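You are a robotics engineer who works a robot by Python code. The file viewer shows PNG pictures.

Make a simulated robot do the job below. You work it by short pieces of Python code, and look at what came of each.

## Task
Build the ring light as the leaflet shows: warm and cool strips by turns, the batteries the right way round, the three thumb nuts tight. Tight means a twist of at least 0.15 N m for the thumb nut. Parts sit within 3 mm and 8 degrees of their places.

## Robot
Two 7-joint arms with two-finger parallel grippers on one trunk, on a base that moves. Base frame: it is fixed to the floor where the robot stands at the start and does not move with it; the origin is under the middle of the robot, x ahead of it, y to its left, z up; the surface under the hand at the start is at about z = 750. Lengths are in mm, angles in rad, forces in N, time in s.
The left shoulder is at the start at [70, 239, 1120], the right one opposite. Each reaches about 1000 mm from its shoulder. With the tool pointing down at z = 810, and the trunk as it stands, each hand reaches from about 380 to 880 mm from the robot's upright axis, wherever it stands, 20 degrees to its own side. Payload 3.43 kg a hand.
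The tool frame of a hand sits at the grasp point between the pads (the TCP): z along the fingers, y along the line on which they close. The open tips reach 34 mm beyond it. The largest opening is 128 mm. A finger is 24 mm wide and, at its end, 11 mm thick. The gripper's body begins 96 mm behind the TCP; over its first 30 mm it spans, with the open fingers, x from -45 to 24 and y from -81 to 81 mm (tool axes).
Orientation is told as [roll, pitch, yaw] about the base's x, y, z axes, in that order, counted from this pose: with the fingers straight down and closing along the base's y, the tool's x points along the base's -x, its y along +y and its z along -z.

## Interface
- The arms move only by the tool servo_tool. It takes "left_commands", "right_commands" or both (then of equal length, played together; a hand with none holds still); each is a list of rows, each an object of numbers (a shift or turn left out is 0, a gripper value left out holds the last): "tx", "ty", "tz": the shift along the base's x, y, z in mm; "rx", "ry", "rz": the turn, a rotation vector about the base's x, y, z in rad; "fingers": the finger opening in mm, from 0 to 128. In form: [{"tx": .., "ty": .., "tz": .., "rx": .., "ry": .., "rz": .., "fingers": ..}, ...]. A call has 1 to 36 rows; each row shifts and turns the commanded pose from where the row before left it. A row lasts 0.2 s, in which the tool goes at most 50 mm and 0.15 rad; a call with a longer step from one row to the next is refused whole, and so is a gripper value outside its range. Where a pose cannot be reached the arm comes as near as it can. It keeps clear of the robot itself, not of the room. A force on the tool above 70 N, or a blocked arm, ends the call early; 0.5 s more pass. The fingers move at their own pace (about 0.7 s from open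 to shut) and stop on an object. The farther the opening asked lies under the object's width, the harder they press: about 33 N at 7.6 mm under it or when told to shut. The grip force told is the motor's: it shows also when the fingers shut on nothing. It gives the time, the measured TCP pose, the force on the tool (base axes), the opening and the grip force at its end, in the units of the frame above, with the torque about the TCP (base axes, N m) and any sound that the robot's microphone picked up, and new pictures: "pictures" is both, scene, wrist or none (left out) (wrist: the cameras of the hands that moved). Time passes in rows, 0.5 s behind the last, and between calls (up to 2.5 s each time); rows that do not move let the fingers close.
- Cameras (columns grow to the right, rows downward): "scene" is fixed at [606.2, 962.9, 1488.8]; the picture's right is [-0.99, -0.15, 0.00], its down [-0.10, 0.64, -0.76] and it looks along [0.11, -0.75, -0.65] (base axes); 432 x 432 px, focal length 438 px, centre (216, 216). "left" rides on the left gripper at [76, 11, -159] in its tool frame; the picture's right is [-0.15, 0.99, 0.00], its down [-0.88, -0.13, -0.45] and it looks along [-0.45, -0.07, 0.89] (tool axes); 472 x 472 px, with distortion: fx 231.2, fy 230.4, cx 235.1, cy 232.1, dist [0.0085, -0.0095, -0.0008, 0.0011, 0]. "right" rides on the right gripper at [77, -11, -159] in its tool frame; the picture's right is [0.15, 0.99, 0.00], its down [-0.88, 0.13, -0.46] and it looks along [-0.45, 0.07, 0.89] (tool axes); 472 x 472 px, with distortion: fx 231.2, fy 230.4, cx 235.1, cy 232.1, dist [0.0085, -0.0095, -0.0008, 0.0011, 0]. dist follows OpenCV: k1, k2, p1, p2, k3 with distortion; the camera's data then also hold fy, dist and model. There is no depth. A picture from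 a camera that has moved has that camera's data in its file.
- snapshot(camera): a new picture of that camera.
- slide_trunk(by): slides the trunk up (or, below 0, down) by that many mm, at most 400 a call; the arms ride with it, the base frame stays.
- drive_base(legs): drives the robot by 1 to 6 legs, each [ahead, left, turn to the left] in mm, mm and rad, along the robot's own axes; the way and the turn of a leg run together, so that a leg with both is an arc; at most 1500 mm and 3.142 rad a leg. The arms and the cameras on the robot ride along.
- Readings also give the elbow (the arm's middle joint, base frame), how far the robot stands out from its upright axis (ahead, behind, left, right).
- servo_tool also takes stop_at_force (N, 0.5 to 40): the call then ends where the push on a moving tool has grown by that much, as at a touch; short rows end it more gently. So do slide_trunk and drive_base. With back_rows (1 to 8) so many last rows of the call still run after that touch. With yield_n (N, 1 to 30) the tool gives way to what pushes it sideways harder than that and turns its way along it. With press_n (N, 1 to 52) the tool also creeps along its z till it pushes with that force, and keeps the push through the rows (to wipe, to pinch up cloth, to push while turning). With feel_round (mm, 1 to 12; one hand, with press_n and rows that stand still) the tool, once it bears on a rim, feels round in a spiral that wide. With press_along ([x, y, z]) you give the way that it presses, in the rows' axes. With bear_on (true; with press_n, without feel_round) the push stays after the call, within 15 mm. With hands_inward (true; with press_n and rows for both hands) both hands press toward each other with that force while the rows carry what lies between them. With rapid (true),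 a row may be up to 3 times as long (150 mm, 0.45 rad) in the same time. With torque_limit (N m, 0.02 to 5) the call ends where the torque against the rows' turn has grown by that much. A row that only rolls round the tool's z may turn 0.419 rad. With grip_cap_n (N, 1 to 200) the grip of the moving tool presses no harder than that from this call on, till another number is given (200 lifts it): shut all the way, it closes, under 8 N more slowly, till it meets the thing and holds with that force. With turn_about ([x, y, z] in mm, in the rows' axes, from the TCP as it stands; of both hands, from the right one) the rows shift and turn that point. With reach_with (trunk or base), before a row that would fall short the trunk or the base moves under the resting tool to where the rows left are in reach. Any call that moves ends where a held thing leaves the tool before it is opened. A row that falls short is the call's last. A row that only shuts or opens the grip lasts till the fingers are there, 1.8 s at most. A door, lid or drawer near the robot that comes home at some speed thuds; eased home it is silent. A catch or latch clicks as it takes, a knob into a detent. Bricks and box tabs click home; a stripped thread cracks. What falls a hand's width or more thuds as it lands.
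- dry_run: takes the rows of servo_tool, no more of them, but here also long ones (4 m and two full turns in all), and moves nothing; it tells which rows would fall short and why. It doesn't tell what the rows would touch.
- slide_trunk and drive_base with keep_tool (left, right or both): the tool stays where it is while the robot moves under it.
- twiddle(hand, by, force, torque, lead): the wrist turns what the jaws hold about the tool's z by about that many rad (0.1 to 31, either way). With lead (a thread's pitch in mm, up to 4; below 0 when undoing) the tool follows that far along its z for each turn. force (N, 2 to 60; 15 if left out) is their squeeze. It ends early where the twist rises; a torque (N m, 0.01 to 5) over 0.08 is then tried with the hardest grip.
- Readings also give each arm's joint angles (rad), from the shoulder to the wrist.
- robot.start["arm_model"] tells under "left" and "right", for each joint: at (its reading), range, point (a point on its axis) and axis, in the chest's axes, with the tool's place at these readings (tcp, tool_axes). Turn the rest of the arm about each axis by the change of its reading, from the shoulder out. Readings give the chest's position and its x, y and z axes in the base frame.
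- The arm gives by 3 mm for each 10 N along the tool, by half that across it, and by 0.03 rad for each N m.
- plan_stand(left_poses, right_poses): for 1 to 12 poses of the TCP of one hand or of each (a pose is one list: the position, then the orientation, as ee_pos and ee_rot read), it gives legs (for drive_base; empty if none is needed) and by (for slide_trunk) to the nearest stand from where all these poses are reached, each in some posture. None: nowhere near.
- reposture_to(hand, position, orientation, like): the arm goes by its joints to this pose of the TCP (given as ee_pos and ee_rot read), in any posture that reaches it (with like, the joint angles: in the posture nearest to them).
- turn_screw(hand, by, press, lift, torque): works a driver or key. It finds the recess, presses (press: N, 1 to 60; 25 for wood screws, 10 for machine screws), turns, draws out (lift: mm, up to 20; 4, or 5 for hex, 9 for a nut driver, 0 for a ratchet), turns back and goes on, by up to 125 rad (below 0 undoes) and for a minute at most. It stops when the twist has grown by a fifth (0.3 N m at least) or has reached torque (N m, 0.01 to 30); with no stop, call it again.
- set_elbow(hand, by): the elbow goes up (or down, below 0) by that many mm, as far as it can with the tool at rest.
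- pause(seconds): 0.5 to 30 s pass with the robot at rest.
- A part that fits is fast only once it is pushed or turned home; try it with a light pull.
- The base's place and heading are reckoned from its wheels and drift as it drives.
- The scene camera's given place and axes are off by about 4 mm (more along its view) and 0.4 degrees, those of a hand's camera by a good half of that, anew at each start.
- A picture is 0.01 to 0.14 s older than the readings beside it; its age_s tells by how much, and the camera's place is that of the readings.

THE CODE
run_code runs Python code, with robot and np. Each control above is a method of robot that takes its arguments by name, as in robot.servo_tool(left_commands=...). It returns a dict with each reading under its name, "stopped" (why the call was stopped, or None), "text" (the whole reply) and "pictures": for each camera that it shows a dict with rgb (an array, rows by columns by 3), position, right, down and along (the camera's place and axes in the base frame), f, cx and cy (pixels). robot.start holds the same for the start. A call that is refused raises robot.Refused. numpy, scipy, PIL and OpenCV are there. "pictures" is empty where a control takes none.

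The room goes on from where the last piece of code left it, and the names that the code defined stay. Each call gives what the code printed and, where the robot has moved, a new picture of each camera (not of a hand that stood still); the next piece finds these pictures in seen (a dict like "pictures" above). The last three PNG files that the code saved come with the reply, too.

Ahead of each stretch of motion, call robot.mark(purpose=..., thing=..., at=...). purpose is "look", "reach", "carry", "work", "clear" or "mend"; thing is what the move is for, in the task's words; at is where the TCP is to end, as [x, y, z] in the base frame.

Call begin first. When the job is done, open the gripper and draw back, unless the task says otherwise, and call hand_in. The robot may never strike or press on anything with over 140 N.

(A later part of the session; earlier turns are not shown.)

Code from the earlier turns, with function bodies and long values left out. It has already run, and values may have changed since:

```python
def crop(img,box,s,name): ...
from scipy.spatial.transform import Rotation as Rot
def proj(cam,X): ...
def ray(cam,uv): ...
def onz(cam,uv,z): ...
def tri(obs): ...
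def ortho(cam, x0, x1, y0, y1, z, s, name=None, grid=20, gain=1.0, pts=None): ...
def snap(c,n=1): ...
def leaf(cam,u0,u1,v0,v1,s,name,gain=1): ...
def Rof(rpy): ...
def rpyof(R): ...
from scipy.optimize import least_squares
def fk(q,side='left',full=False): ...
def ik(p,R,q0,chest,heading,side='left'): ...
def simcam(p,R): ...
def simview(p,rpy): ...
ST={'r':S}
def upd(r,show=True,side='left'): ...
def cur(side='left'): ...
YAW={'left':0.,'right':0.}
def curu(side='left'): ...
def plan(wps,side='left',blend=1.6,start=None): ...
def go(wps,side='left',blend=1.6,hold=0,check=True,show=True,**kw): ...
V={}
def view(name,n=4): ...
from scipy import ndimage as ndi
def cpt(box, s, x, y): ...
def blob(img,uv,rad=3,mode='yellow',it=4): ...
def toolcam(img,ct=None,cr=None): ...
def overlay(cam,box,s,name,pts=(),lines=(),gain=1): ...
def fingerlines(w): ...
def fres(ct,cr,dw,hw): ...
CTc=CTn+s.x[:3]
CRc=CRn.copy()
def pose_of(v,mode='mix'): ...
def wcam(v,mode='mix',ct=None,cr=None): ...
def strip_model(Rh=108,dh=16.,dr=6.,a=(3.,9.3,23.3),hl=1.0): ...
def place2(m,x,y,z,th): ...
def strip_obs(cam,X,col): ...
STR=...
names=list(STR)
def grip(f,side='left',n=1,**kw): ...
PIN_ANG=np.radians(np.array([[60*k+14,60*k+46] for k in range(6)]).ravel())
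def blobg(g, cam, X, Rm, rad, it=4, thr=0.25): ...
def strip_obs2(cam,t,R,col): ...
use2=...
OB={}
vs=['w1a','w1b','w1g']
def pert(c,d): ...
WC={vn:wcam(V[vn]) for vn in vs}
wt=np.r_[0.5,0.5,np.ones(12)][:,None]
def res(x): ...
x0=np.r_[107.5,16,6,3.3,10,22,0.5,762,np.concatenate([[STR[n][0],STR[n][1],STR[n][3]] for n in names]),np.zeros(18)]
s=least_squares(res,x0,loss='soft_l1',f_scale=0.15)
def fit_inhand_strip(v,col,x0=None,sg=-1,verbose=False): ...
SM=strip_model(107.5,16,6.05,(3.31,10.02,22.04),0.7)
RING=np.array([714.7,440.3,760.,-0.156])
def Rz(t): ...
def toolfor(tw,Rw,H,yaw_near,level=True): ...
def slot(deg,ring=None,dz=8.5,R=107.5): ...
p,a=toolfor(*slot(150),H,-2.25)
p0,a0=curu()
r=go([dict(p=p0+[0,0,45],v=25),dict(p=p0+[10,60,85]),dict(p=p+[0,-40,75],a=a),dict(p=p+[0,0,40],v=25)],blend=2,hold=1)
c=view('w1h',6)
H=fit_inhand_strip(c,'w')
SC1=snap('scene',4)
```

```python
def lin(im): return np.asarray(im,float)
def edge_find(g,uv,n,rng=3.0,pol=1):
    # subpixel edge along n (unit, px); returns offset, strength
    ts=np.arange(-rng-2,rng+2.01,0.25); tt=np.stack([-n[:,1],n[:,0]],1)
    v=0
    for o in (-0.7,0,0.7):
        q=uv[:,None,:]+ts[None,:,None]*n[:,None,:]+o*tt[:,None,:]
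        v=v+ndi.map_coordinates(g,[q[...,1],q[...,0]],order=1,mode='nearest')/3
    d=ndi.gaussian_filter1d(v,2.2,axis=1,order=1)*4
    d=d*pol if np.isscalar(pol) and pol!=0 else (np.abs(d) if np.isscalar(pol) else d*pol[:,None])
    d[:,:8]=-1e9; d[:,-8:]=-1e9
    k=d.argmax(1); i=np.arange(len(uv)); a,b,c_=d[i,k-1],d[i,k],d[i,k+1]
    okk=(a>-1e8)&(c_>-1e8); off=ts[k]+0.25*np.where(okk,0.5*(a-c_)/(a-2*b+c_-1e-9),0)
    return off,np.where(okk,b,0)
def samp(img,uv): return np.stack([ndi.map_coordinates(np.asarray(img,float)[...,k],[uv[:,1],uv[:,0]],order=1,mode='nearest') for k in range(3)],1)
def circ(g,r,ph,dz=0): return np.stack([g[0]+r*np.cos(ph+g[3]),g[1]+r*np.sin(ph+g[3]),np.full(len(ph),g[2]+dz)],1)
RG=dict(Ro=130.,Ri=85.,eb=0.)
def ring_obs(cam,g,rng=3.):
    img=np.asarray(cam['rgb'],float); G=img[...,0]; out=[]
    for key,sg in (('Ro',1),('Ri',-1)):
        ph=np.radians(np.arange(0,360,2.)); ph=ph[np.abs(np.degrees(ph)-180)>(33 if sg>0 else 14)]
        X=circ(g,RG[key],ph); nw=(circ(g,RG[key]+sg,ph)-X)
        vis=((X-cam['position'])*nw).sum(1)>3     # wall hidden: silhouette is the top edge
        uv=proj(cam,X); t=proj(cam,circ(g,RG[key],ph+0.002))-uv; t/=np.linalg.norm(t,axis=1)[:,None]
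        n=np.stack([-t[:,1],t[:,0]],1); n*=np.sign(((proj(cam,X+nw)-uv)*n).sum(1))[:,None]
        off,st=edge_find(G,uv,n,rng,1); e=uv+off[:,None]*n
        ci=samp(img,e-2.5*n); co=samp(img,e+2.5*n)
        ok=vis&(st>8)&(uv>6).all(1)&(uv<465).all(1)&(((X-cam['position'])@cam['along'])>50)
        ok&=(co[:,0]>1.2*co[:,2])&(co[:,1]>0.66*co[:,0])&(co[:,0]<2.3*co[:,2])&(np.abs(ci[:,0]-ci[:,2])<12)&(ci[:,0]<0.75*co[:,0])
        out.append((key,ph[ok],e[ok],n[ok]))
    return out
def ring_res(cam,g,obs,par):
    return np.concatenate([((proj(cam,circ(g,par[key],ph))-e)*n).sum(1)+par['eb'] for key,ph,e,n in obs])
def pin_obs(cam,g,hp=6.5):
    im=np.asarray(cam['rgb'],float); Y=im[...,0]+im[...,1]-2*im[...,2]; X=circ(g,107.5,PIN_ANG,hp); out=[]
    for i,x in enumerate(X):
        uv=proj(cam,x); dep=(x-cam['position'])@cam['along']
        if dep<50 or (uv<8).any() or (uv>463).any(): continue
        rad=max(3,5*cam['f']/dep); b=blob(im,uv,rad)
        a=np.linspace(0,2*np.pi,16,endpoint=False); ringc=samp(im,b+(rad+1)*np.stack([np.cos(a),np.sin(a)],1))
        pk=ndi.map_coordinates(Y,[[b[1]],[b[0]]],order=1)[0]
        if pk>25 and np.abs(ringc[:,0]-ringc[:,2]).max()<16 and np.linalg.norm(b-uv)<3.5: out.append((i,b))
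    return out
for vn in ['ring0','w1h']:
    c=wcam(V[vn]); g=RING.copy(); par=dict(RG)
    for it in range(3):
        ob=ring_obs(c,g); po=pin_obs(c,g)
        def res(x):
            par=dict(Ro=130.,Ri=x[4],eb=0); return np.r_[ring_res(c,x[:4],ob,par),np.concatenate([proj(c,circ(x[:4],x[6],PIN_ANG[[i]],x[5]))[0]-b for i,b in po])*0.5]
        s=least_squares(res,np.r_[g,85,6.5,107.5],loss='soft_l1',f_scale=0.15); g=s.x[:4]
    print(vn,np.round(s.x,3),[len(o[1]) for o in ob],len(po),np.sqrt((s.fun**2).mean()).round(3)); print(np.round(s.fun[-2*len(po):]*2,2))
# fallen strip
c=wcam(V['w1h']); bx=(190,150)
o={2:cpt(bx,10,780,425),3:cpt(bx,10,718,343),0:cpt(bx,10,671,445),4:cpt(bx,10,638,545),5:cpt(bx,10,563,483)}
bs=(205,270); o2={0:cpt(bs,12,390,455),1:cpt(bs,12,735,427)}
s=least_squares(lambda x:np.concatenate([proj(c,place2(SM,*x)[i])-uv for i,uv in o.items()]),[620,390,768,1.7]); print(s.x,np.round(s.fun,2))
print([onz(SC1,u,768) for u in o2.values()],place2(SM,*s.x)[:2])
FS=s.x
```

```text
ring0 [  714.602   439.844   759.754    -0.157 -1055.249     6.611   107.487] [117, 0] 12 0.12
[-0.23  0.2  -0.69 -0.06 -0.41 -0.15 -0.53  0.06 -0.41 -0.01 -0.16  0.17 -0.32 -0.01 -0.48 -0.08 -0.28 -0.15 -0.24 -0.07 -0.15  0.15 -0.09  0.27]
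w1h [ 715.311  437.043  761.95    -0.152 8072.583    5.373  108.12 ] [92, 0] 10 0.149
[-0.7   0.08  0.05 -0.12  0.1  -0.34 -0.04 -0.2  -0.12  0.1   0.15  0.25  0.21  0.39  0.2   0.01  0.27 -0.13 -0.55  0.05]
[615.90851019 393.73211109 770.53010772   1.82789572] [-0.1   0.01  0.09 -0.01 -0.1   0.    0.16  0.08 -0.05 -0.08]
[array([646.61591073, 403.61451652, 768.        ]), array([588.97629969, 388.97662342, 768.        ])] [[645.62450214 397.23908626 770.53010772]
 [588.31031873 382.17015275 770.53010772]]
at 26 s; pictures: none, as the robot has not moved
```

```python
RING=np.array([715.3,437.0,761.5,-0.154])
def strip_grasp(fs,along=0.):
    al=along/107.5; th=fs[3]+al
    cen=np.array(fs[:2])-107.5*np.array([np.cos(fs[3]),np.sin(fs[3])])
    return cen+107.1*np.array([np.cos(th),np.sin(th)]),th-1.5*np.pi
g,yw=strip_grasp(FS,9); print(g,yw)
YAW['left']=-2.2
robot.mark(purpose='mend',thing='fallen warm strip 1',at=[float(g[0]),float(g[1]),796])
r=go([dict(p=[g[0],g[1],818],a=[0,0,yw],f=33,v=25)],hold=1)
c=view('m1',6)
def fit_strip_world(v,fs,col,cam=None):
    c=wcam(v) if cam is None else cam; x=np.array(fs,float); wt=np.r_[0.5,0.5,np.ones(12)][:,None]
    for it in range(5):
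        ob,ok,ar=strip_obs2(c,x[:3],Rz(x[3]),col)
        if it>=2: ok&=np.linalg.norm(proj(c,place2(SM,*x))-ob,axis=1)<0.8
        s=least_squares(lambda x:((proj(c,place2(SM,*x))-ob)*wt)[ok].ravel(),x,loss='soft_l1',f_scale=0.15); x=s.x
    print('strip',np.round(x,3),ok.sum(),np.sqrt((s.fun**2).mean()).round(3)); return x
FS2=fit_strip_world(c,FS,'w')
def fit_ring(v,g0=None,cam=None,rng=3.,quiet=False):
    c=wcam(v) if cam is None else cam; g=np.array(RING if g0 is None else g0,float)
    for it in range(3):
        ob=ring_obs(c,g,rng if it==0 else 2.); po=pin_obs(c,g,6.0)
        def res(x):
            return np.r_[ring_res(c,x,ob,RG),np.concatenate([proj(c,circ(x,107.7,PIN_ANG[[i]],6.0))[0]-b for i,b in po]+[[]])*0.4,(x[3]-RING[3])*0.1/0.004]
        s=least_squares(res,g,loss='soft_l1',f_scale=0.15); g=s.x
    if not quiet: print('ring',np.round(g,3),[len(o[1]) for o in ob],len(po),np.sqrt((s.fun**2).mean()).round(3))
    return g
RG['Ri']=84.
g2=fit_ring(c)
im=ortho(wcam(c),560,700,330,460,762,7,'a.png',10,gain=1.6)
```

```text
[607.44393577 390.7051556 ] -2.8007723297063905
t 28.7 stop None pos [604.8, 388.3, 817.1] rot [0.002, -0.001, -2.798] F [-0.9, 0.6, -0.7] M [0.01, 0.02, -0.02] w 32.9 gf 0.0
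   q [1.466, 1.342, -1.627, 1.99, 1.485, -1.433, -1.972] chest [48.7, 5.2, 1118.0] base [47.1, 7.1, -0.172]
    left joints allow a turn about the tool's z of : [0.873, -4.887]
   rows 7 err [-2.64 -2.41 -0.9 ] [ 0.002  -0.001   0.0028]
strip [614.788 395.205 768.639   1.824] 14 0.073
ring [714.351 438.164 760.918  -0.157] [54, 0] 6 0.111
at 29 s; pictures: scene, left, a.png
```

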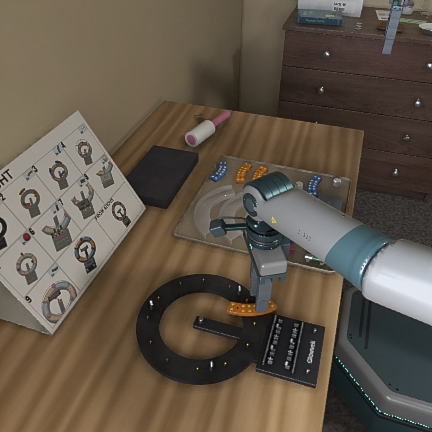

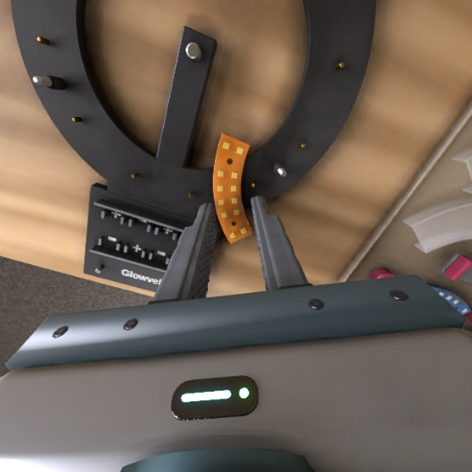

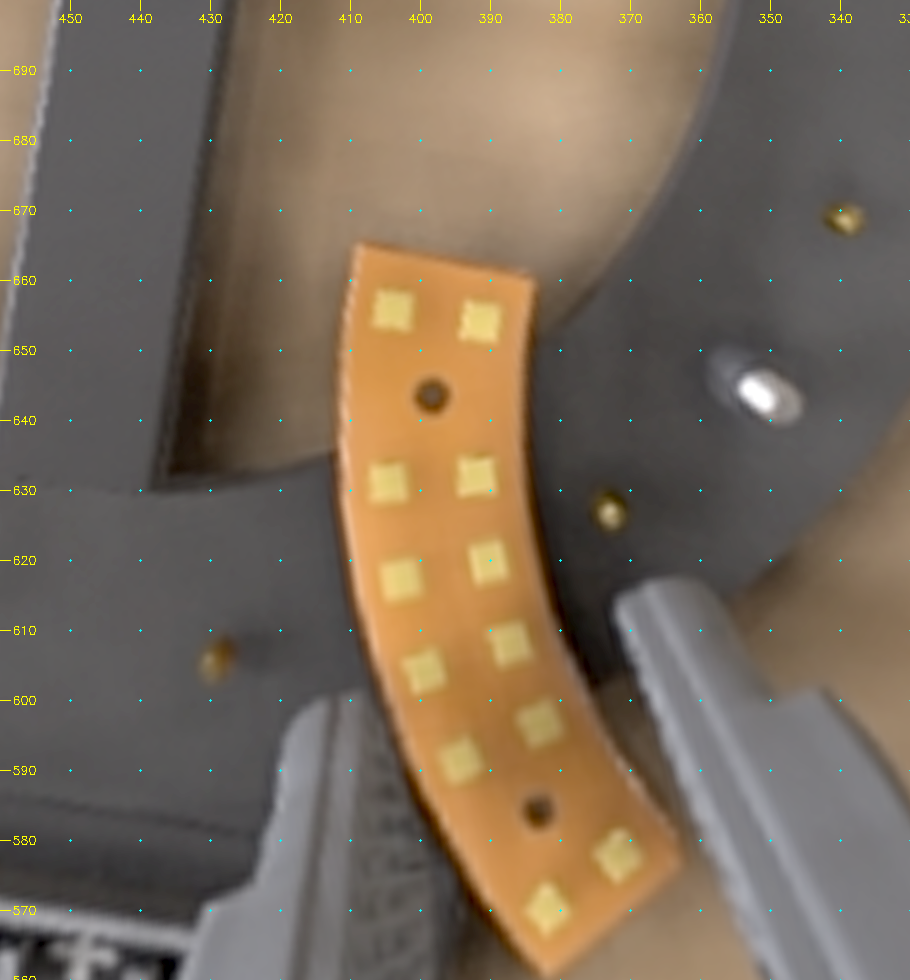

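```python
g,yw=strip_grasp(FS2,8.5); print(g,yw)
r=go([dict(p=[g[0],g[1],798.5],a=[0,0,yw],v=8),dict(p=[g[0],g[1],793],v=0.8)],blend=1,stop_at_force=2.5)
print(r['text'])
c=view('m2',6)
FS3=fit_strip_world(c,FS2,'w'); g3=fit_ring(c)
Hh=fit_inhand_strip(c,'w',x0=np.array([8.5,0,26,0,0,0.08]))
crop(c['rgb'],(160,110,320,290),6,'a.png')
```

```text
[606.78107742 392.37763986] -2.8097080093576263
t 31.7 stop stopped in row 11 (left hand): the force on the tool changed by as much as was asked; the commanded pose now lies on the row's line, as far along as the tool got pos [605.3, 392.2, 796.7] rot [0.001, -0.002, -2.806] F [-0.1, -0.2, 0.2] M [0.05, 0.03, 0.0] w 32.9 gf 0.0
   q [1.426, 1.337, -1.639, 1.97, 1.457, -1.389, -1.99] chest [48.7, 5.3, 1117.9] base [47.1, 7.1, -0.172]
    left joints allow a turn about the tool's z of : [0.873, -4.887]
    stopped in row 11 (left hand) : the force on the tool changed by as much as was asked; the commanded pose now lies on the row's line, as far along as the tool got
   rows 11 err [-1.48 -0.18  3.7 ] [ 0.001  -0.002   0.0037]
time: 31.7
left_ee_pos: [605.3, 392.2, 796.7]
left_ee_rot: [0.001, -0.002, -2.806]
left_force: [-0.1, -0.2, 0.2]
left_moment: [0.05, 0.03, 0.0]
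left_grip_width: 32.9
left_grasp_force: 0.0
left_joint angles: [1.426, 1.337, -1.639, 1.97, 1.457, -1.389, -1.99]
left_elbow: [355.5, 610.0, 1095.5]
right_ee_pos: [308.7, -415.1, 1078.5]
right_ee_rot: [-0.001, 0.001, -0.17]
right_force: [-0.6, -0.1, 0.2]
right_moment: [0.0, 0.0, -0.02]
right_grip_width: 128.1
right_grasp_force: 0.1
right_joint angles: [1.995, 1.333, -1.307, 2.396, -0.977, 1.93, -1.953]
right_elbow: [120.5, -666.0, 1182.0]
left joints allow a turn about the tool's z of: [0.873, -4.887]
trunk travel left (down, up): [-599.0, 341.0]
robot x, y, heading: [47.1, 7.1, -0.172]
stands out: [581.0, 299.0, 723.0, 722.0]
chest position: [48.7, 5.3, 1117.9]
chest axes: [[0.9853, -0.1706, -0.0026], [0.1706, 0.9853, -0.0002], [0.0026, -0.0002, 1.0]]
stopped in row 11 (left hand): the force on the tool changed by as much as was asked; the commanded pose now lies on the row's line, as far along as the tool got
strip [614.07  395.751 768.743   1.826] 14 0.107
ring [713.605 438.838 760.912  -0.155] [45, 0] 6 0.128
in hand [ 9.85   -1.2384 26.8423  0.0059  0.0081  0.0811] rms 0.099 14
at 32 s; pictures: scene, left, a.png
```

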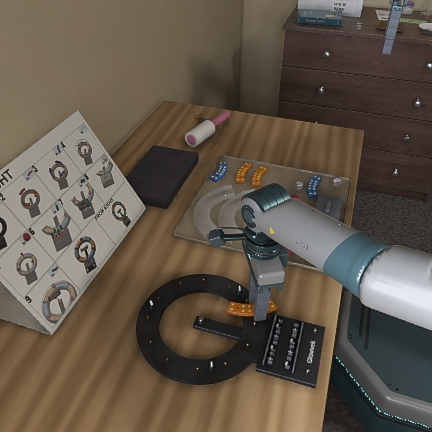

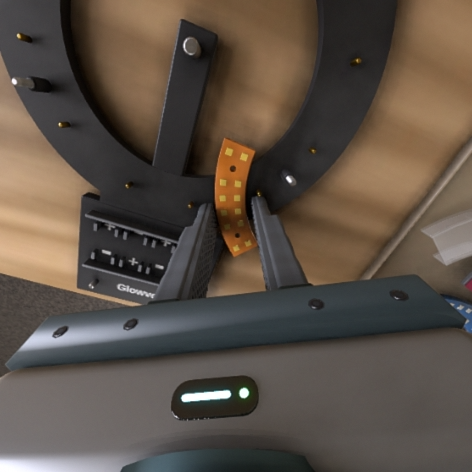

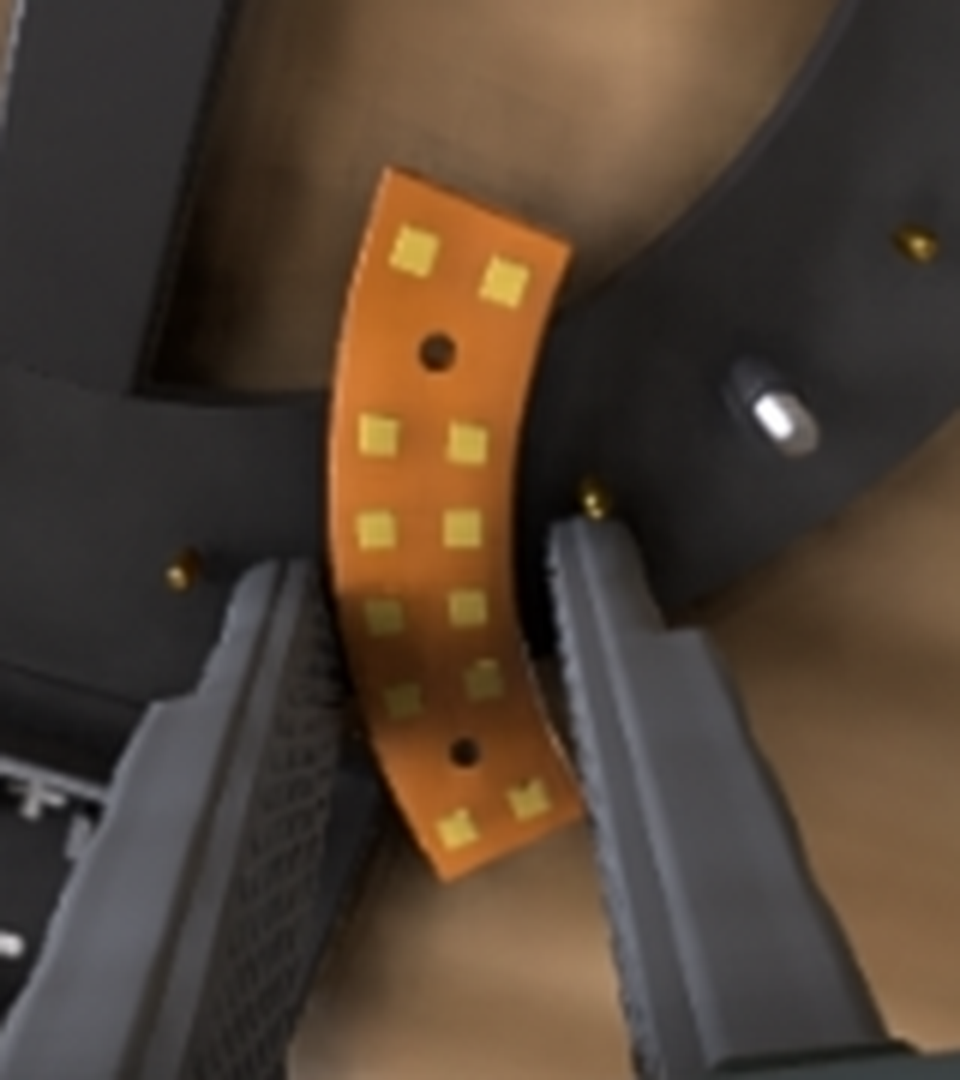

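```python
r=upd(robot.servo_tool(left_commands=[dict(tz=-0.5,fingers=0.)]+[dict(fingers=0.)]*2,grip_cap_n=12))
c=view('m3',4); H=fit_inhand_strip(c,'w',x0=np.array([9.8,-0.5,27,0,0,0.08]))
if 20<r['left_grip_width']<28:
    r=upd(robot.servo_tool(left_commands=[dict(tz=3.),dict(tz=5.),dict(tz=4.)]))
    c=view('m4',4); H=fit_inhand_strip(c,'w',x0=np.array([9.8,-0.5,27,0,0,0.08]))
crop(V['m3']['rgb'],(190,130,290,270),7,'a.png');crop(c['rgb'],(190,130,290,270),7,'b.png')
```

```text
t 33.2 stop None pos [605.5, 391.9, 796.6] rot [0.001, -0.004, -2.811] F [0.1, -1.1, 3.9] M [0.02, -0.08, 0.02] w 24.8 gf 9.9
   q [1.424, 1.335, -1.637, 1.969, 1.459, -1.391, -1.995] chest [48.5, 5.1, 1118.0] base [47.1, 7.1, -0.172]
    left_mean force : [0.24, 0.45, 2.89]
    right_mean force : [-0.22, 0.23, -0.1]
    left joints allow a turn about the tool's z of : [0.873, -4.887]
in hand [ 9.6069 -0.2741 26.6918  0.0021  0.0095  0.108 ] rms 0.109 13
t 34.3 stop None pos [605.3, 392.6, 806.7] rot [0.001, -0.006, -2.811] F [-0.8, 0.2, -0.7] M [0.03, -0.02, 0.0] w 24.8 gf 9.7
   q [1.438, 1.342, -1.625, 1.976, 1.473, -1.415, -1.997] chest [48.7, 5.3, 1118.0] base [47.1, 7.1, -0.172]
    left joints allow a turn about the tool's z of : [0.873, -4.887]
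in hand [ 9.6553 -0.282  26.4289  0.0012  0.0102  0.1082] rms 0.089 12
at 34 s; pictures: scene, left, a.png, b.png
```

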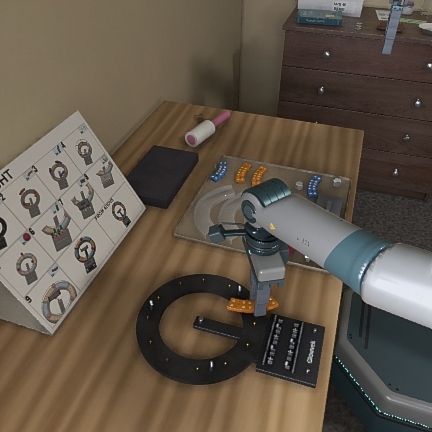

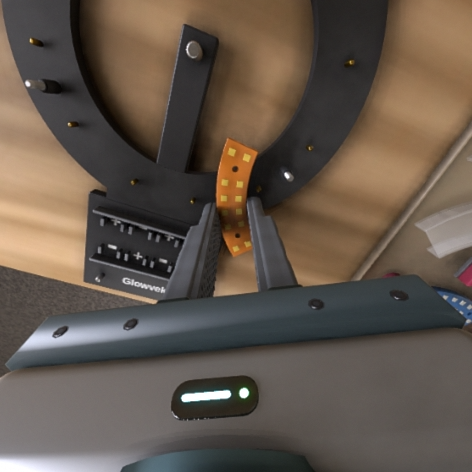

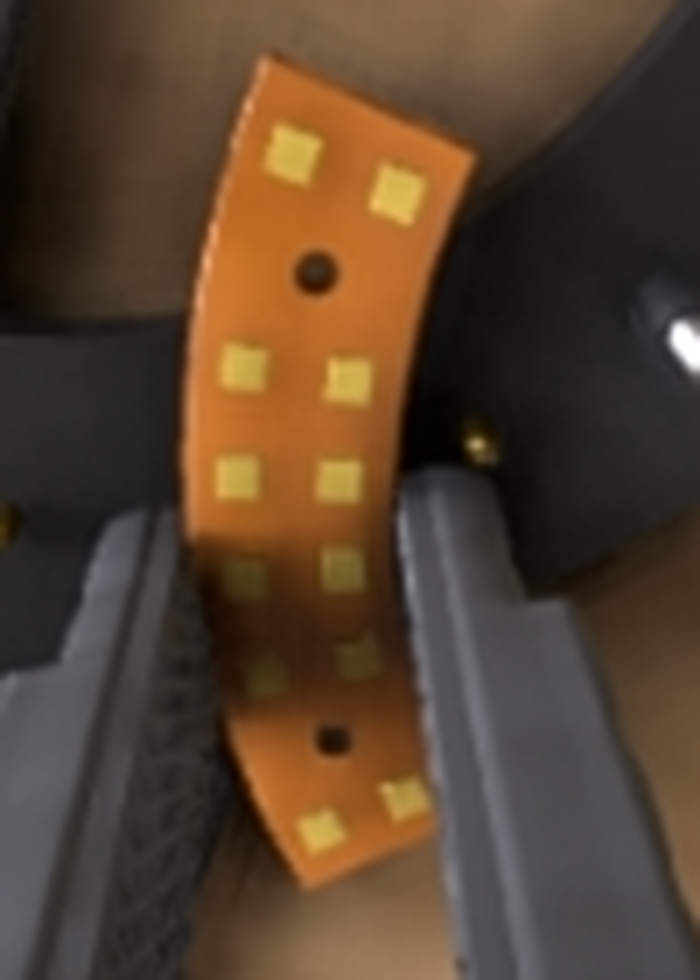

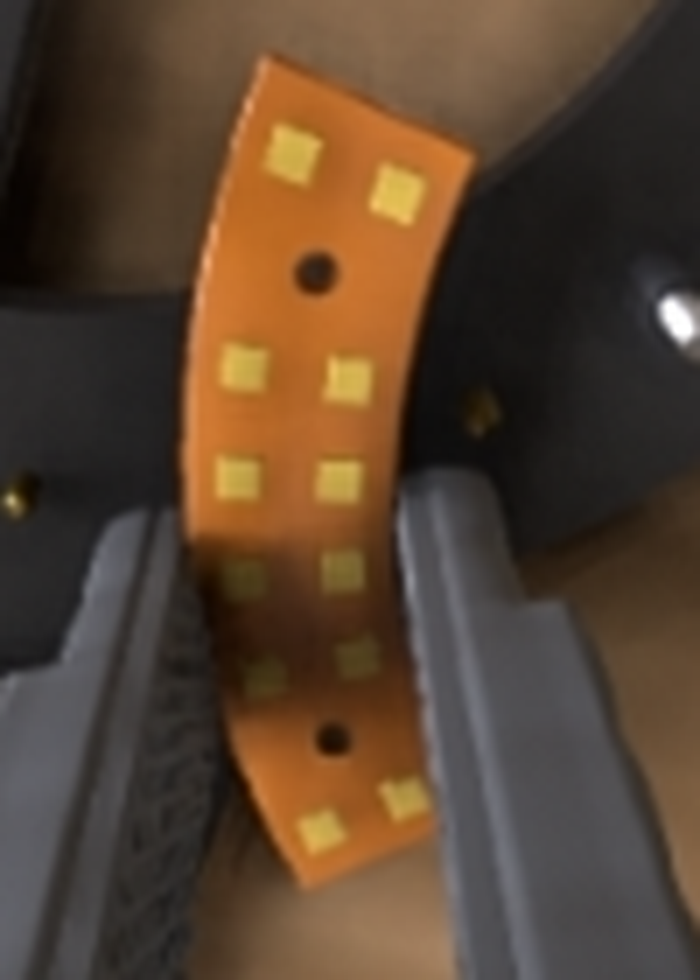

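```python
RING=np.array([714.5,438.2,761,-0.155])
p,a=toolfor(*slot(150,dz=8),H,-2.25); print(p,a)
robot.mark(purpose='carry',thing='warm strip 1',at=[float(x) for x in p])
p0,a0=curu()
r=go([dict(p=p0+[0,0,30],v=20),dict(p=p+[0,0,42],a=a,v=30),dict(p=p+[0,0,13],v=12)],blend=1.6,hold=1)
c=view('w1h2',6); H=fit_inhand_strip(c,'w',x0=np.array([9.7,-0.3,26.5,0,0,0.108])); g=fit_ring(c)
def strip_err(v,H,g,deg,name='a.png'):
    pt,Rt=pose_of(v); tw=pt+Rt@H[0]; Rw=Rt@H[1]; t,R=slot(deg,g,8)
    holes=SM[:2]@Rw.T+tw; pins=SM[:2]@R.T+t
    print('hole->pin',np.round(pins-holes,2).tolist(),'tilt',np.round(Rw[:,2][:2],4))
    cam=wcam(v)
    overlay(cam,(140,40,400,290),4.5,name,pts=list(circ(g,107.7,PIN_ANG,6)),lines=[circ(g,130,np.linspace(0,6.3,90)),circ(g,84,np.linspace(0,6.3,90))],gain=1.5)
    d=(pins-holes).mean(0); dth=Rot.from_matrix(R@Rw.T).as_rotvec()[2]
    # shift for the TCP that goes with the turn
    dt=(t-tw)+np.cross([0,0,dth],pt-tw); print('move',np.round(dt,2),'turn',round(dth,4))
    return dt,dth
dt,dth=strip_err(c,H,g,150)
```

```text
[625.84039825 497.39893712 795.42892184] [ 0.          0.         -2.14116294]
t 36.9 stop None pos [626.8, 498.5, 810.4] rot [-0.002, 0.006, -2.144] F [-0.4, 0.0, -0.4] M [-0.03, -0.02, 0.0] w 24.7 gf 9.1
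   q [1.4, 1.433, -1.569, 1.761, 1.508, -1.41, -1.637] chest [48.7, 5.6, 1118.0] base [47.1, 7.1, -0.172]
    left joints allow a turn about the tool's z of : [1.222, -4.538]
   rows 12 err [0.96 1.1  1.97] [-0.002   0.006  -0.0028]
in hand [ 9.6514 -0.3838 27.0822  0.0015  0.0027  0.1114] rms 0.051 13
ring [715.066 438.835 760.478  -0.158] [65, 0] 4 0.164
hole->pin [[-0.34, 0.33, -15.07], [-0.24, 0.25, -14.63]] tilt [-0.0008 -0.0089]
move [ -0.27   0.27 -14.87] turn 0.0022
at 37 s; pictures: scene, left, a.png
```

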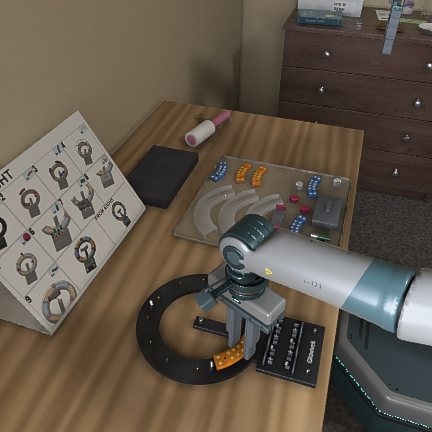

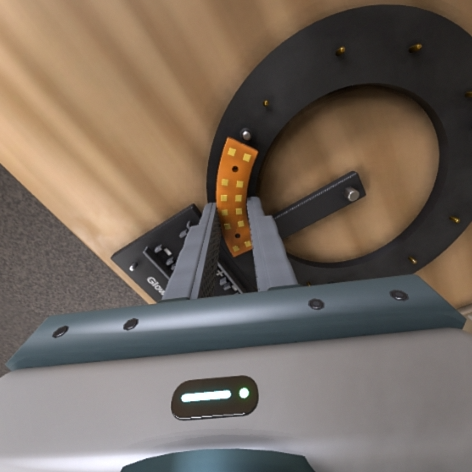

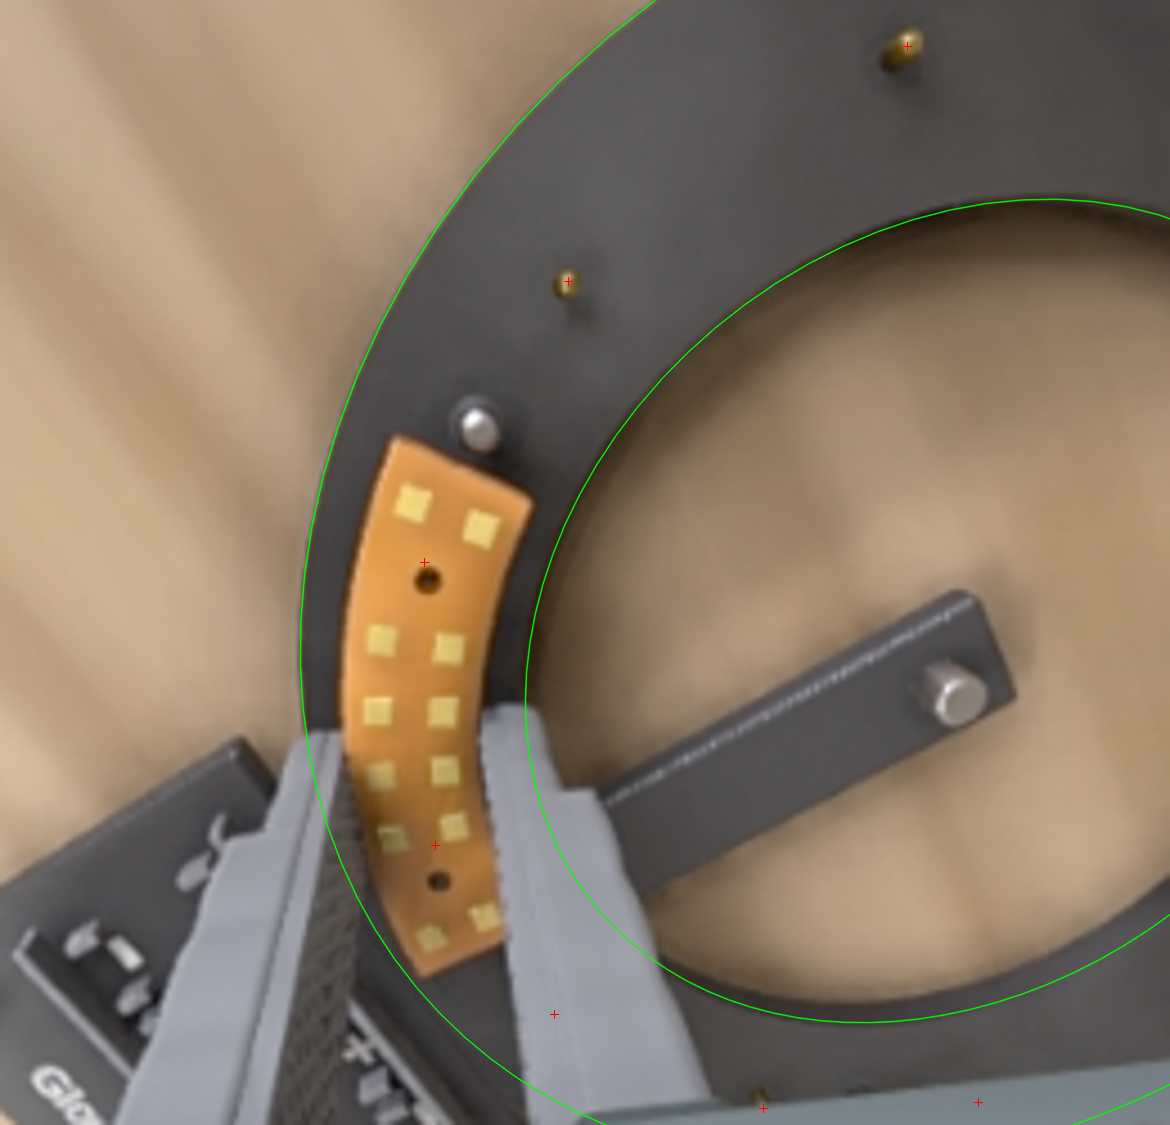

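```python
def mv(d,rz=0.,n=1,**kw):
    d=np.array(d,float)/n
    return upd(robot.servo_tool(left_commands=[dict(tx=float(d[0]),ty=float(d[1]),tz=float(d[2]),rz=float(rz/n)) for i in range(n)],**kw))
def row(d=(0,0,0),rz=0.,**k): return dict(tx=float(d[0]),ty=float(d[1]),tz=float(d[2]),rz=float(rz),**k)
def sv(rows,**kw): 
    YAW['left']+=sum(x.get('rz',0) for x in rows) if abs(sum(x.get('rz',0) for x in rows))<1 else 0
    return upd(robot.servo_tool(left_commands=rows,**kw))
o1=strip_obs2(toolcam(V['m4']['rgb'],CTc,CRc),*H,'w')[0]; o2=strip_obs2(toolcam(V['w1h2']['rgb'],CTc,CRc),*H,'w')[0]; print('drift px',np.round(np.median(o2-o1,0),2))
r=sv([row([dt[0],dt[1],-3],dth),row([0,0,-2.5])]+[row([0,0,-1.5])]*8,stop_at_force=6)
c=view('w1i',6); H=fit_inhand_strip(c,'w',x0=np.array([9.7,-0.3,26.5,0,0,0.108])); g=fit_ring(c)
strip_err(c,H,g,150)
crop(c['rgb'],(190,130,290,270),7,'b.png')
```

```text
drift px [-0.06 -0.18]
t 39.6 stop stopped in row 10 (left hand): the force on the tool changed by as much as was asked; the commanded pose now lies on the row's line, as far along as the tool got pos [625.6, 497.1, 795.9] rot [-0.004, 0.004, -2.144] F [-2.5, -0.3, 0.9] M [-0.04, 0.04, 0.01] w 24.7 gf 9.3
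   q [1.374, 1.426, -1.576, 1.751, 1.501, -1.381, -1.641] chest [48.3, 5.4, 1117.9] base [47.0, 7.1, -0.172]
    left joints allow a turn about the tool's z of : [1.222, -4.538]
    stopped in row 10 (left hand) : the force on the tool changed by as much as was asked; the commanded pose now lies on the row's line, as far along as the tool got
in hand [ 9.8273 -0.3652 26.6853  0.005   0.0042  0.1125] rms 0.069 13
ring [714.732 437.404 760.256  -0.159] [48, 0] 2 0.186
hole->pin [[-0.02, -0.06, -1.66], [0.08, -0.14, -1.19]] tilt [ 0.0021 -0.0118]
move [ 0.04 -0.11 -1.46] turn 0.002
at 40 s; pictures: scene, left, a.png, b.png
```

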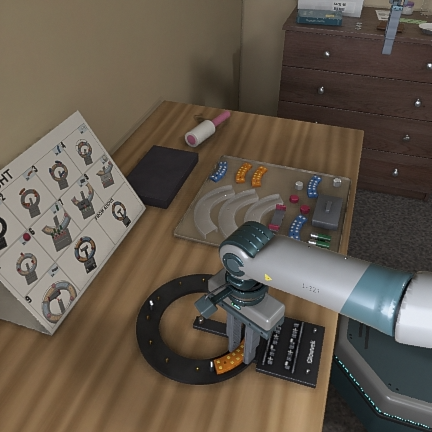

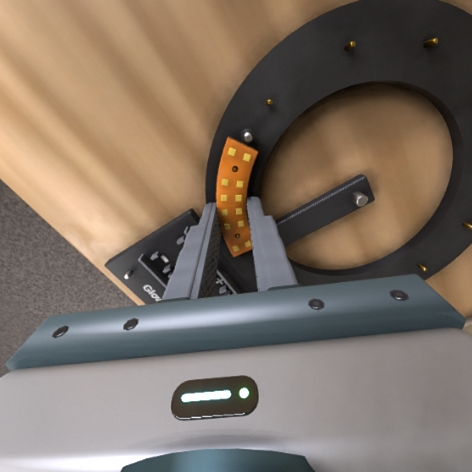

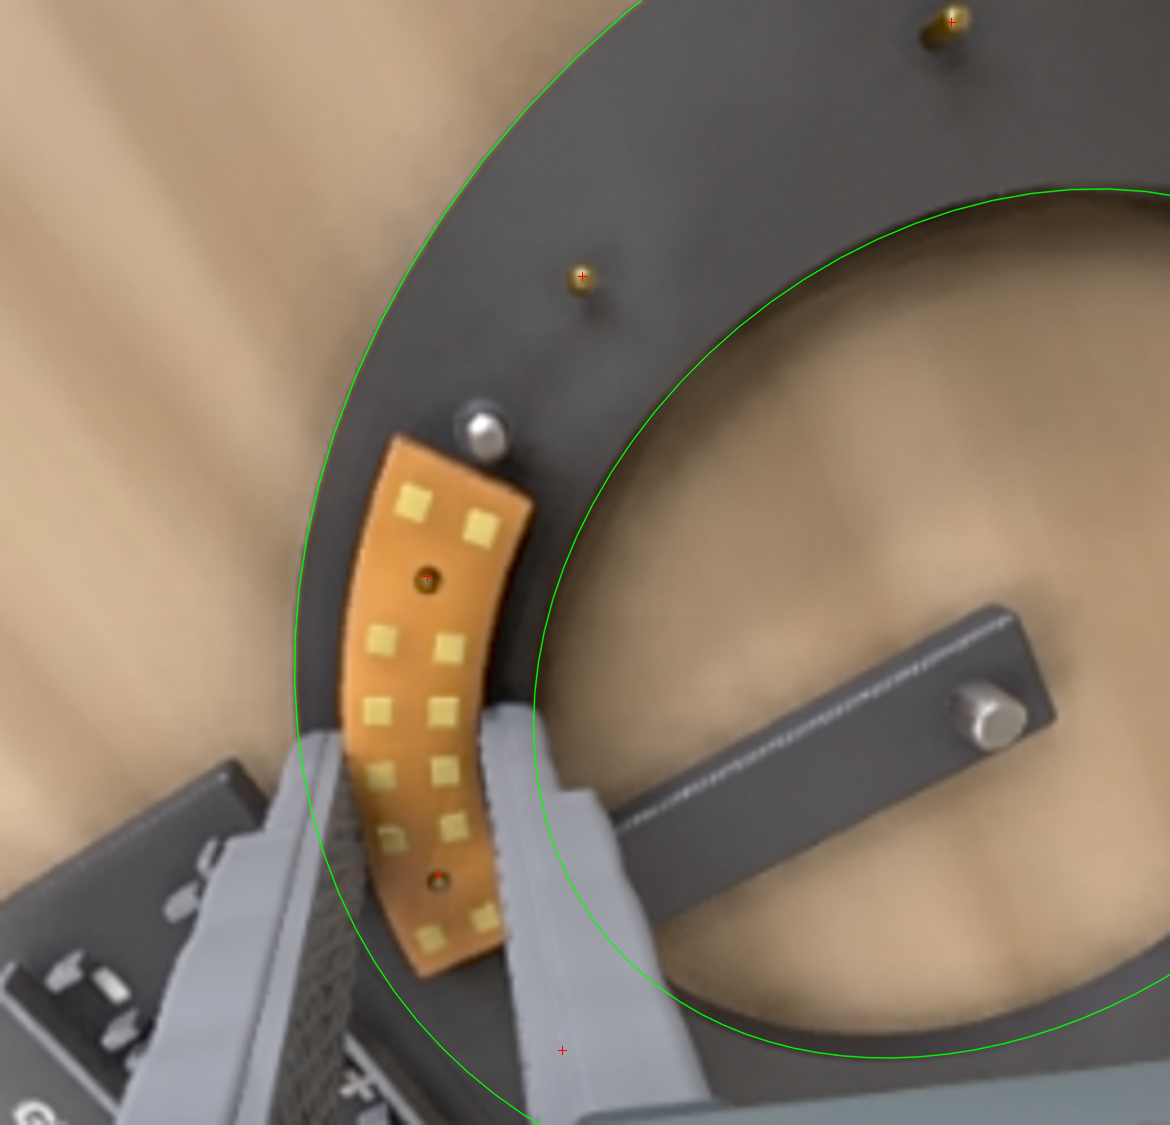

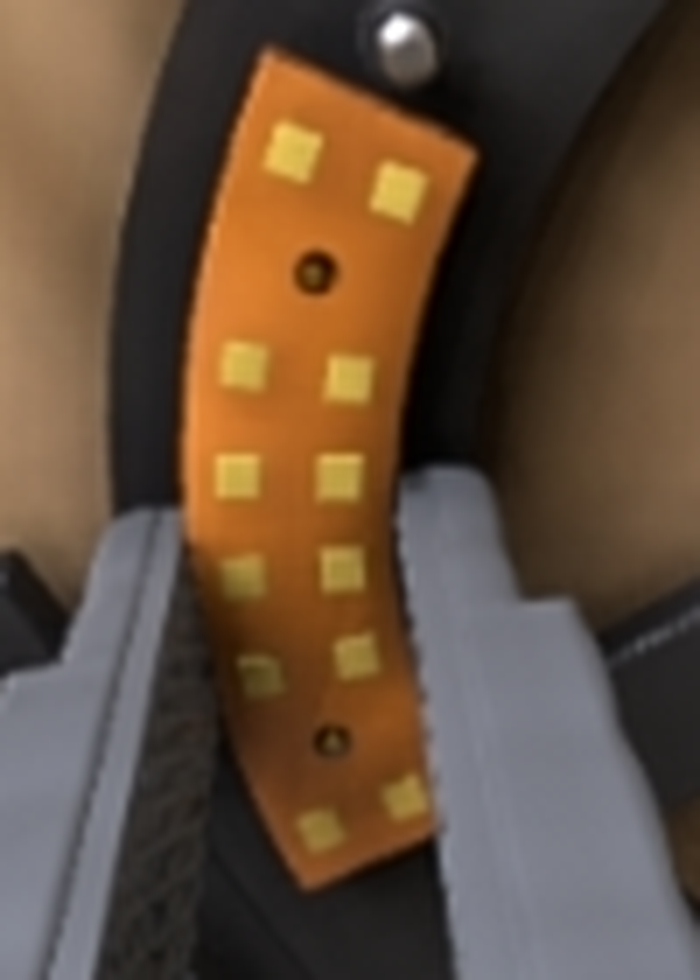

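```python
p0,a0=curu()
robot.mark(purpose='clear',thing='warm strip 1',at=[float(p0[0]),float(p0[1]),835])
r=sv([dict(fingers=34.)])
c=view('w1r',4); g=fit_ring(c); t,R=slot(150,g,8); fs=fit_strip_world(c,np.r_[t,g[3]+np.radians(150)],'w'); print('off seat',np.round(fs-np.r_[t,g[3]+np.radians(150)],3))
def strip_grasp2(fs,sg):
    th=fs[3]; yw=th-1.5*np.pi if sg<0 else th-0.5*np.pi
    return np.array(fs[:2])-0.35*np.array([np.cos(th),np.sin(th)]),yw
def to_strip(n,sg,label,via=None):
    g,yw=strip_grasp2(STR[n],sg); p0,a0=curu()
    robot.mark(purpose='reach',thing=label,at=[float(g[0]),float(g[1]),788])
    d=np.r_[g,0]-p0; d[2]=0; d/=np.linalg.norm(d)
    r=go([dict(p=p0+[0,0,42],v=25),dict(p=np.r_[(p0+50*d)[:2],868]),dict(p=np.r_[g-30*d[:2],868],a=[0,0,yw]),dict(p=np.r_[g,838],v=30),dict(p=np.r_[g,810],v=20)],blend=1.8,hold=1)
    c=view(n+'h',6); fs=fit_strip_world(c,STR[n],n[0].lower()); return c,fs
c,fs=to_strip('W2',1,'warm strip 2')
```

```text
t 40.1 stop None pos [627.5, 498.3, 795.9] rot [-0.004, 0.001, -2.144] F [-0.2, -0.1, 0.7] M [-0.01, -0.03, 0.04] w 33.7 gf 0.1
   q [1.374, 1.424, -1.574, 1.747, 1.503, -1.382, -1.642] chest [48.6, 5.4, 1118.0] base [47.1, 7.1, -0.172]
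    left_mean force : [-1.47, -0.17, 0.5]
    right_mean force : [0.04, 0.0, 0.14]
    left joints allow a turn about the tool's z of : [1.222, -4.538]
ring [714.946 437.932 760.256  -0.158] [49, 0] 3 0.12
strip [631.116 505.965 769.267   2.447] 14 0.071
off seat [-0.34   0.316  1.012 -0.013]
t 45.4 stop None pos [648.0, -95.5, 808.8] rot [0.006, 0.004, -1.736] F [0.1, 0.3, 1.0] M [0.02, -0.02, 0.01] w 33.7 gf 0.0
   q [1.435, 0.265, -1.555, 1.583, 1.428, -1.552, -0.248] chest [51.3, 3.0, 1114.7] base [47.1, 7.1, -0.172]
    left joints allow a turn about the tool's z of : [2.618, -3.316]
   rows 21 err [-0.36 -0.67 -1.2 ] [0.006 0.004 0.007]
strip [648.466 -94.665 761.743  -0.169] 14 0.1
at 45 s; pictures: scene, left
```

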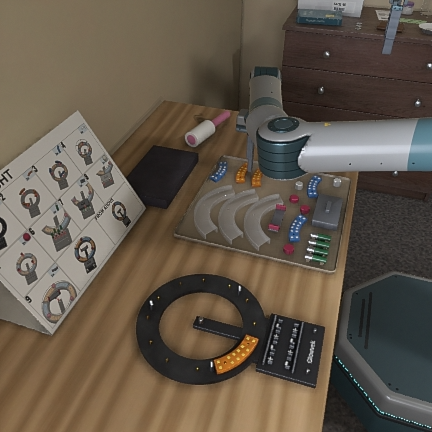

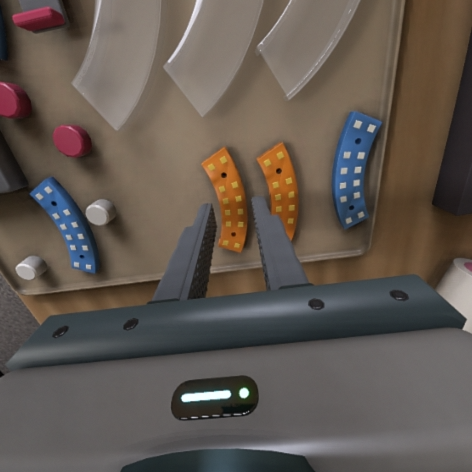

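```python
def pick_strip(n,c,fs,sg):
    pt,Rt=pose_of(c); g,yw=strip_grasp2(fs,sg); a=rpyof(Rt); dy=(yw-a[2]+np.pi)%(2*np.pi)-np.pi
    d=np.r_[g,fs[2]+26.7]-pt; print('descend',np.round(d,2),round(dy,4))
    r=sv([row([d[0]*0.6,d[1]*0.6,d[2]*0.3],dy*0.6),row([d[0]*0.4,d[1]*0.4,d[2]*0.35],dy*0.4),row([0,0,d[2]*0.25]),row([0,0,d[2]*0.1]),row(),row(fingers=0.),row(),row()],grip_cap_n=12)
    c=view(n+'g',4); return fit_inhand_strip(c,n[0].lower(),sg=sg)
def carry_strip(n,H,deg,sg,yaw_near,label):
    p,a=toolfor(*slot(deg,dz=8),H,yaw_near); p0,a0=curu(); print(p,a)
    robot.mark(purpose='carry',thing=label,at=[float(x) for x in p])
    d=p-p0; d[2]=0; d/=np.linalg.norm(d)
    r=go([dict(p=p0+[0,0,36],v=20),dict(p=np.r_[(p0+25*d)[:2],858],v=35),dict(p=np.r_[(p-25*d)[:2],856],a=a,v=42),dict(p=p+[0,0,40],v=25),dict(p=p+[0,0,13],v=14)],blend=1.8,hold=1)
    if r['stopped']: return None
    c=view(n+'p',6); H=fit_inhand_strip(c,n[0].lower(),sg=sg); g=fit_ring(c)
    return strip_err(c,H,g,deg)
H=pick_strip('W2',c,fs,1)
if 23<ST['r']['left_grip_width']<26.5 and H[0][2]<27.6:
    e=carry_strip('W2',H,30,1,-1.2,'warm strip 2')
```

```text
descend [ -0.14   1.09 -21.3 ] -0.0047
t 47.9 stop None pos [646.5, -94.9, 787.8] rot [0.0, 0.009, -1.745] F [0.0, 0.3, 0.9] M [-0.03, 0.0, -0.01] w 25.8 gf 9.7
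   q [1.4, 0.262, -1.578, 1.564, 1.4, -1.524, -0.267] chest [49.9, 2.3, 1121.1] base [47.1, 7.1, -0.172]
    left_mean force : [-0.12, -0.05, 0.16]
    right_mean force : [0.03, 0.14, 0.1]
    left joints allow a turn about the tool's z of : [2.618, -3.491]
in hand [-0.1655  0.7247 27.0994  0.0125 -0.0034 -0.0042] rms 0.097 14
[814.04346301 476.82954061 796.09941858] [ 0.          0.         -1.20633617]
t 53.2 stop None pos [814.7, 479.0, 808.4] rot [0.004, -0.006, -1.203] F [0.5, -0.3, 0.1] M [0.01, 0.0, -0.01] w 25.8 gf 9.9
   q [1.408, 0.976, -1.475, 1.011, 1.517, -1.478, -1.0] chest [50.4, 5.7, 1116.6] base [47.1, 7.1, -0.172]
    left joints allow a turn about the tool's z of : [1.92, -4.014]
   rows 23 err [ 0.66  2.17 -0.7 ] [ 0.004  -0.006   0.0033]
in hand [-0.1011  0.8564 26.9199  0.0019 -0.0046 -0.0041] rms 0.062 14
ring [715.864 438.296 760.022  -0.15 ] [59, 8] 3 0.413
hole->pin [[-0.7, -1.24, -13.78], [-0.81, -1.29, -13.13]] tilt [-0.0064  0.0092]
move [ -0.76  -1.26 -13.47] turn 0.002
at 53 s; pictures: scene, left, a.png
```

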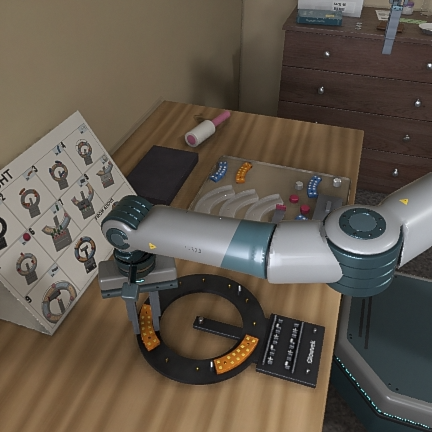

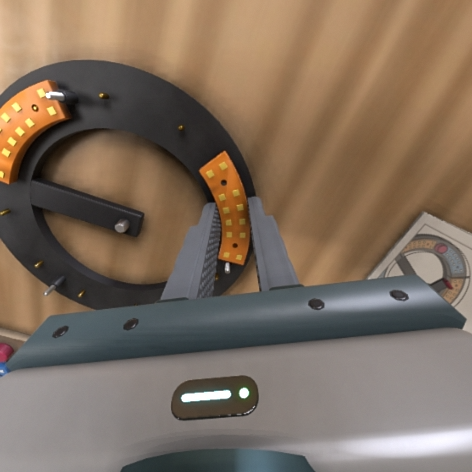

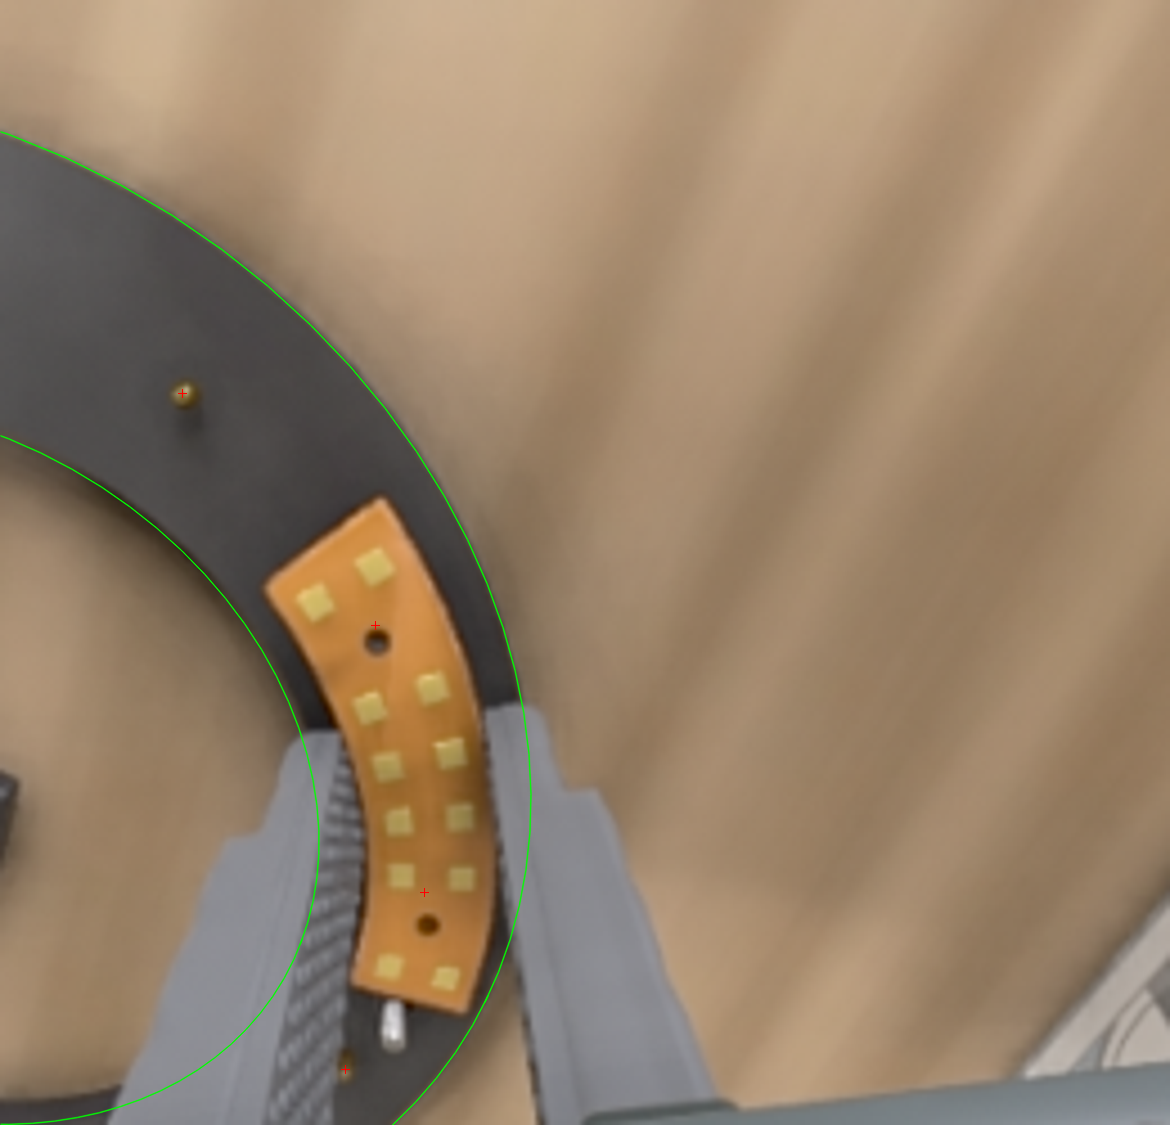

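```python
c=V['W2p']; cam=wcam(c); g=fit_ring(c)
ob=ring_obs(cam,g,2.); po=pin_obs(cam,g,6.0)
for key,ph,e,n in ob: print(key,np.round(np.degrees(ph)).astype(int),np.round(((proj(cam,circ(g,RG[key],ph))-e)*n).sum(1),2))
print([(i,np.round(proj(cam,circ(g,107.7,PIN_ANG[[i]],6.0))[0]-b,2)) for i,b in po])
overlay(cam,(0,50,280,310),4.5,'a.png',pts=list(circ(g,107.7,PIN_ANG,6)),lines=[circ(g,130,np.linspace(0,6.3,90)),circ(g,84,np.linspace(0,6.3,90))],gain=1.5);
```

```text
ring [715.864 438.296 760.022  -0.15 ] [59, 8] 3 0.413
Ro [ 34  92  94  96  98 100 102 104 106 108 110 112 114 116 118 120 122 124 126 128 130 132 134 136 138 140 214 216 218 220 222 224 226 228 230 232 234 236 238
 242 244 246 248 250 252 254 256 258 260 338 340 342 344 346 348 350 352 354 356] [-0.18  0.21  0.01  0.02  0.08  0.13  0.01 -0.04  0.08  0.14  0.23  0.26  0.05  0.13  0.13 -0.02  0.05 -0.13 -0.09 -0.   -0.24 -0.01 -0.18 -0.17 -0.14 -0.27
 -0.16 -0.12 -0.09 -0.1   0.02 -0.17 -0.13 -0.07 -0.08 -0.03 -0.01  0.04  0.05  0.21 -0.01 -0.01  0.2  -0.01  0.16  0.1   0.14  0.11  0.24  0.31  0.04  0.17
  0.07 -0.    0.14 -0.06 -0.04 -0.11  0.14]
Ri [ 36  38  40  42  44  46 108 110] [ 1.43  1.21  1.3   1.15  1.19  0.93 -1.21 -1.09]
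[(2, array([-0.5 , -0.16])), (3, array([0.55, 0.17])), (11, array([-0.02,  0.26]))]
at 53 s; pictures: a.png
```

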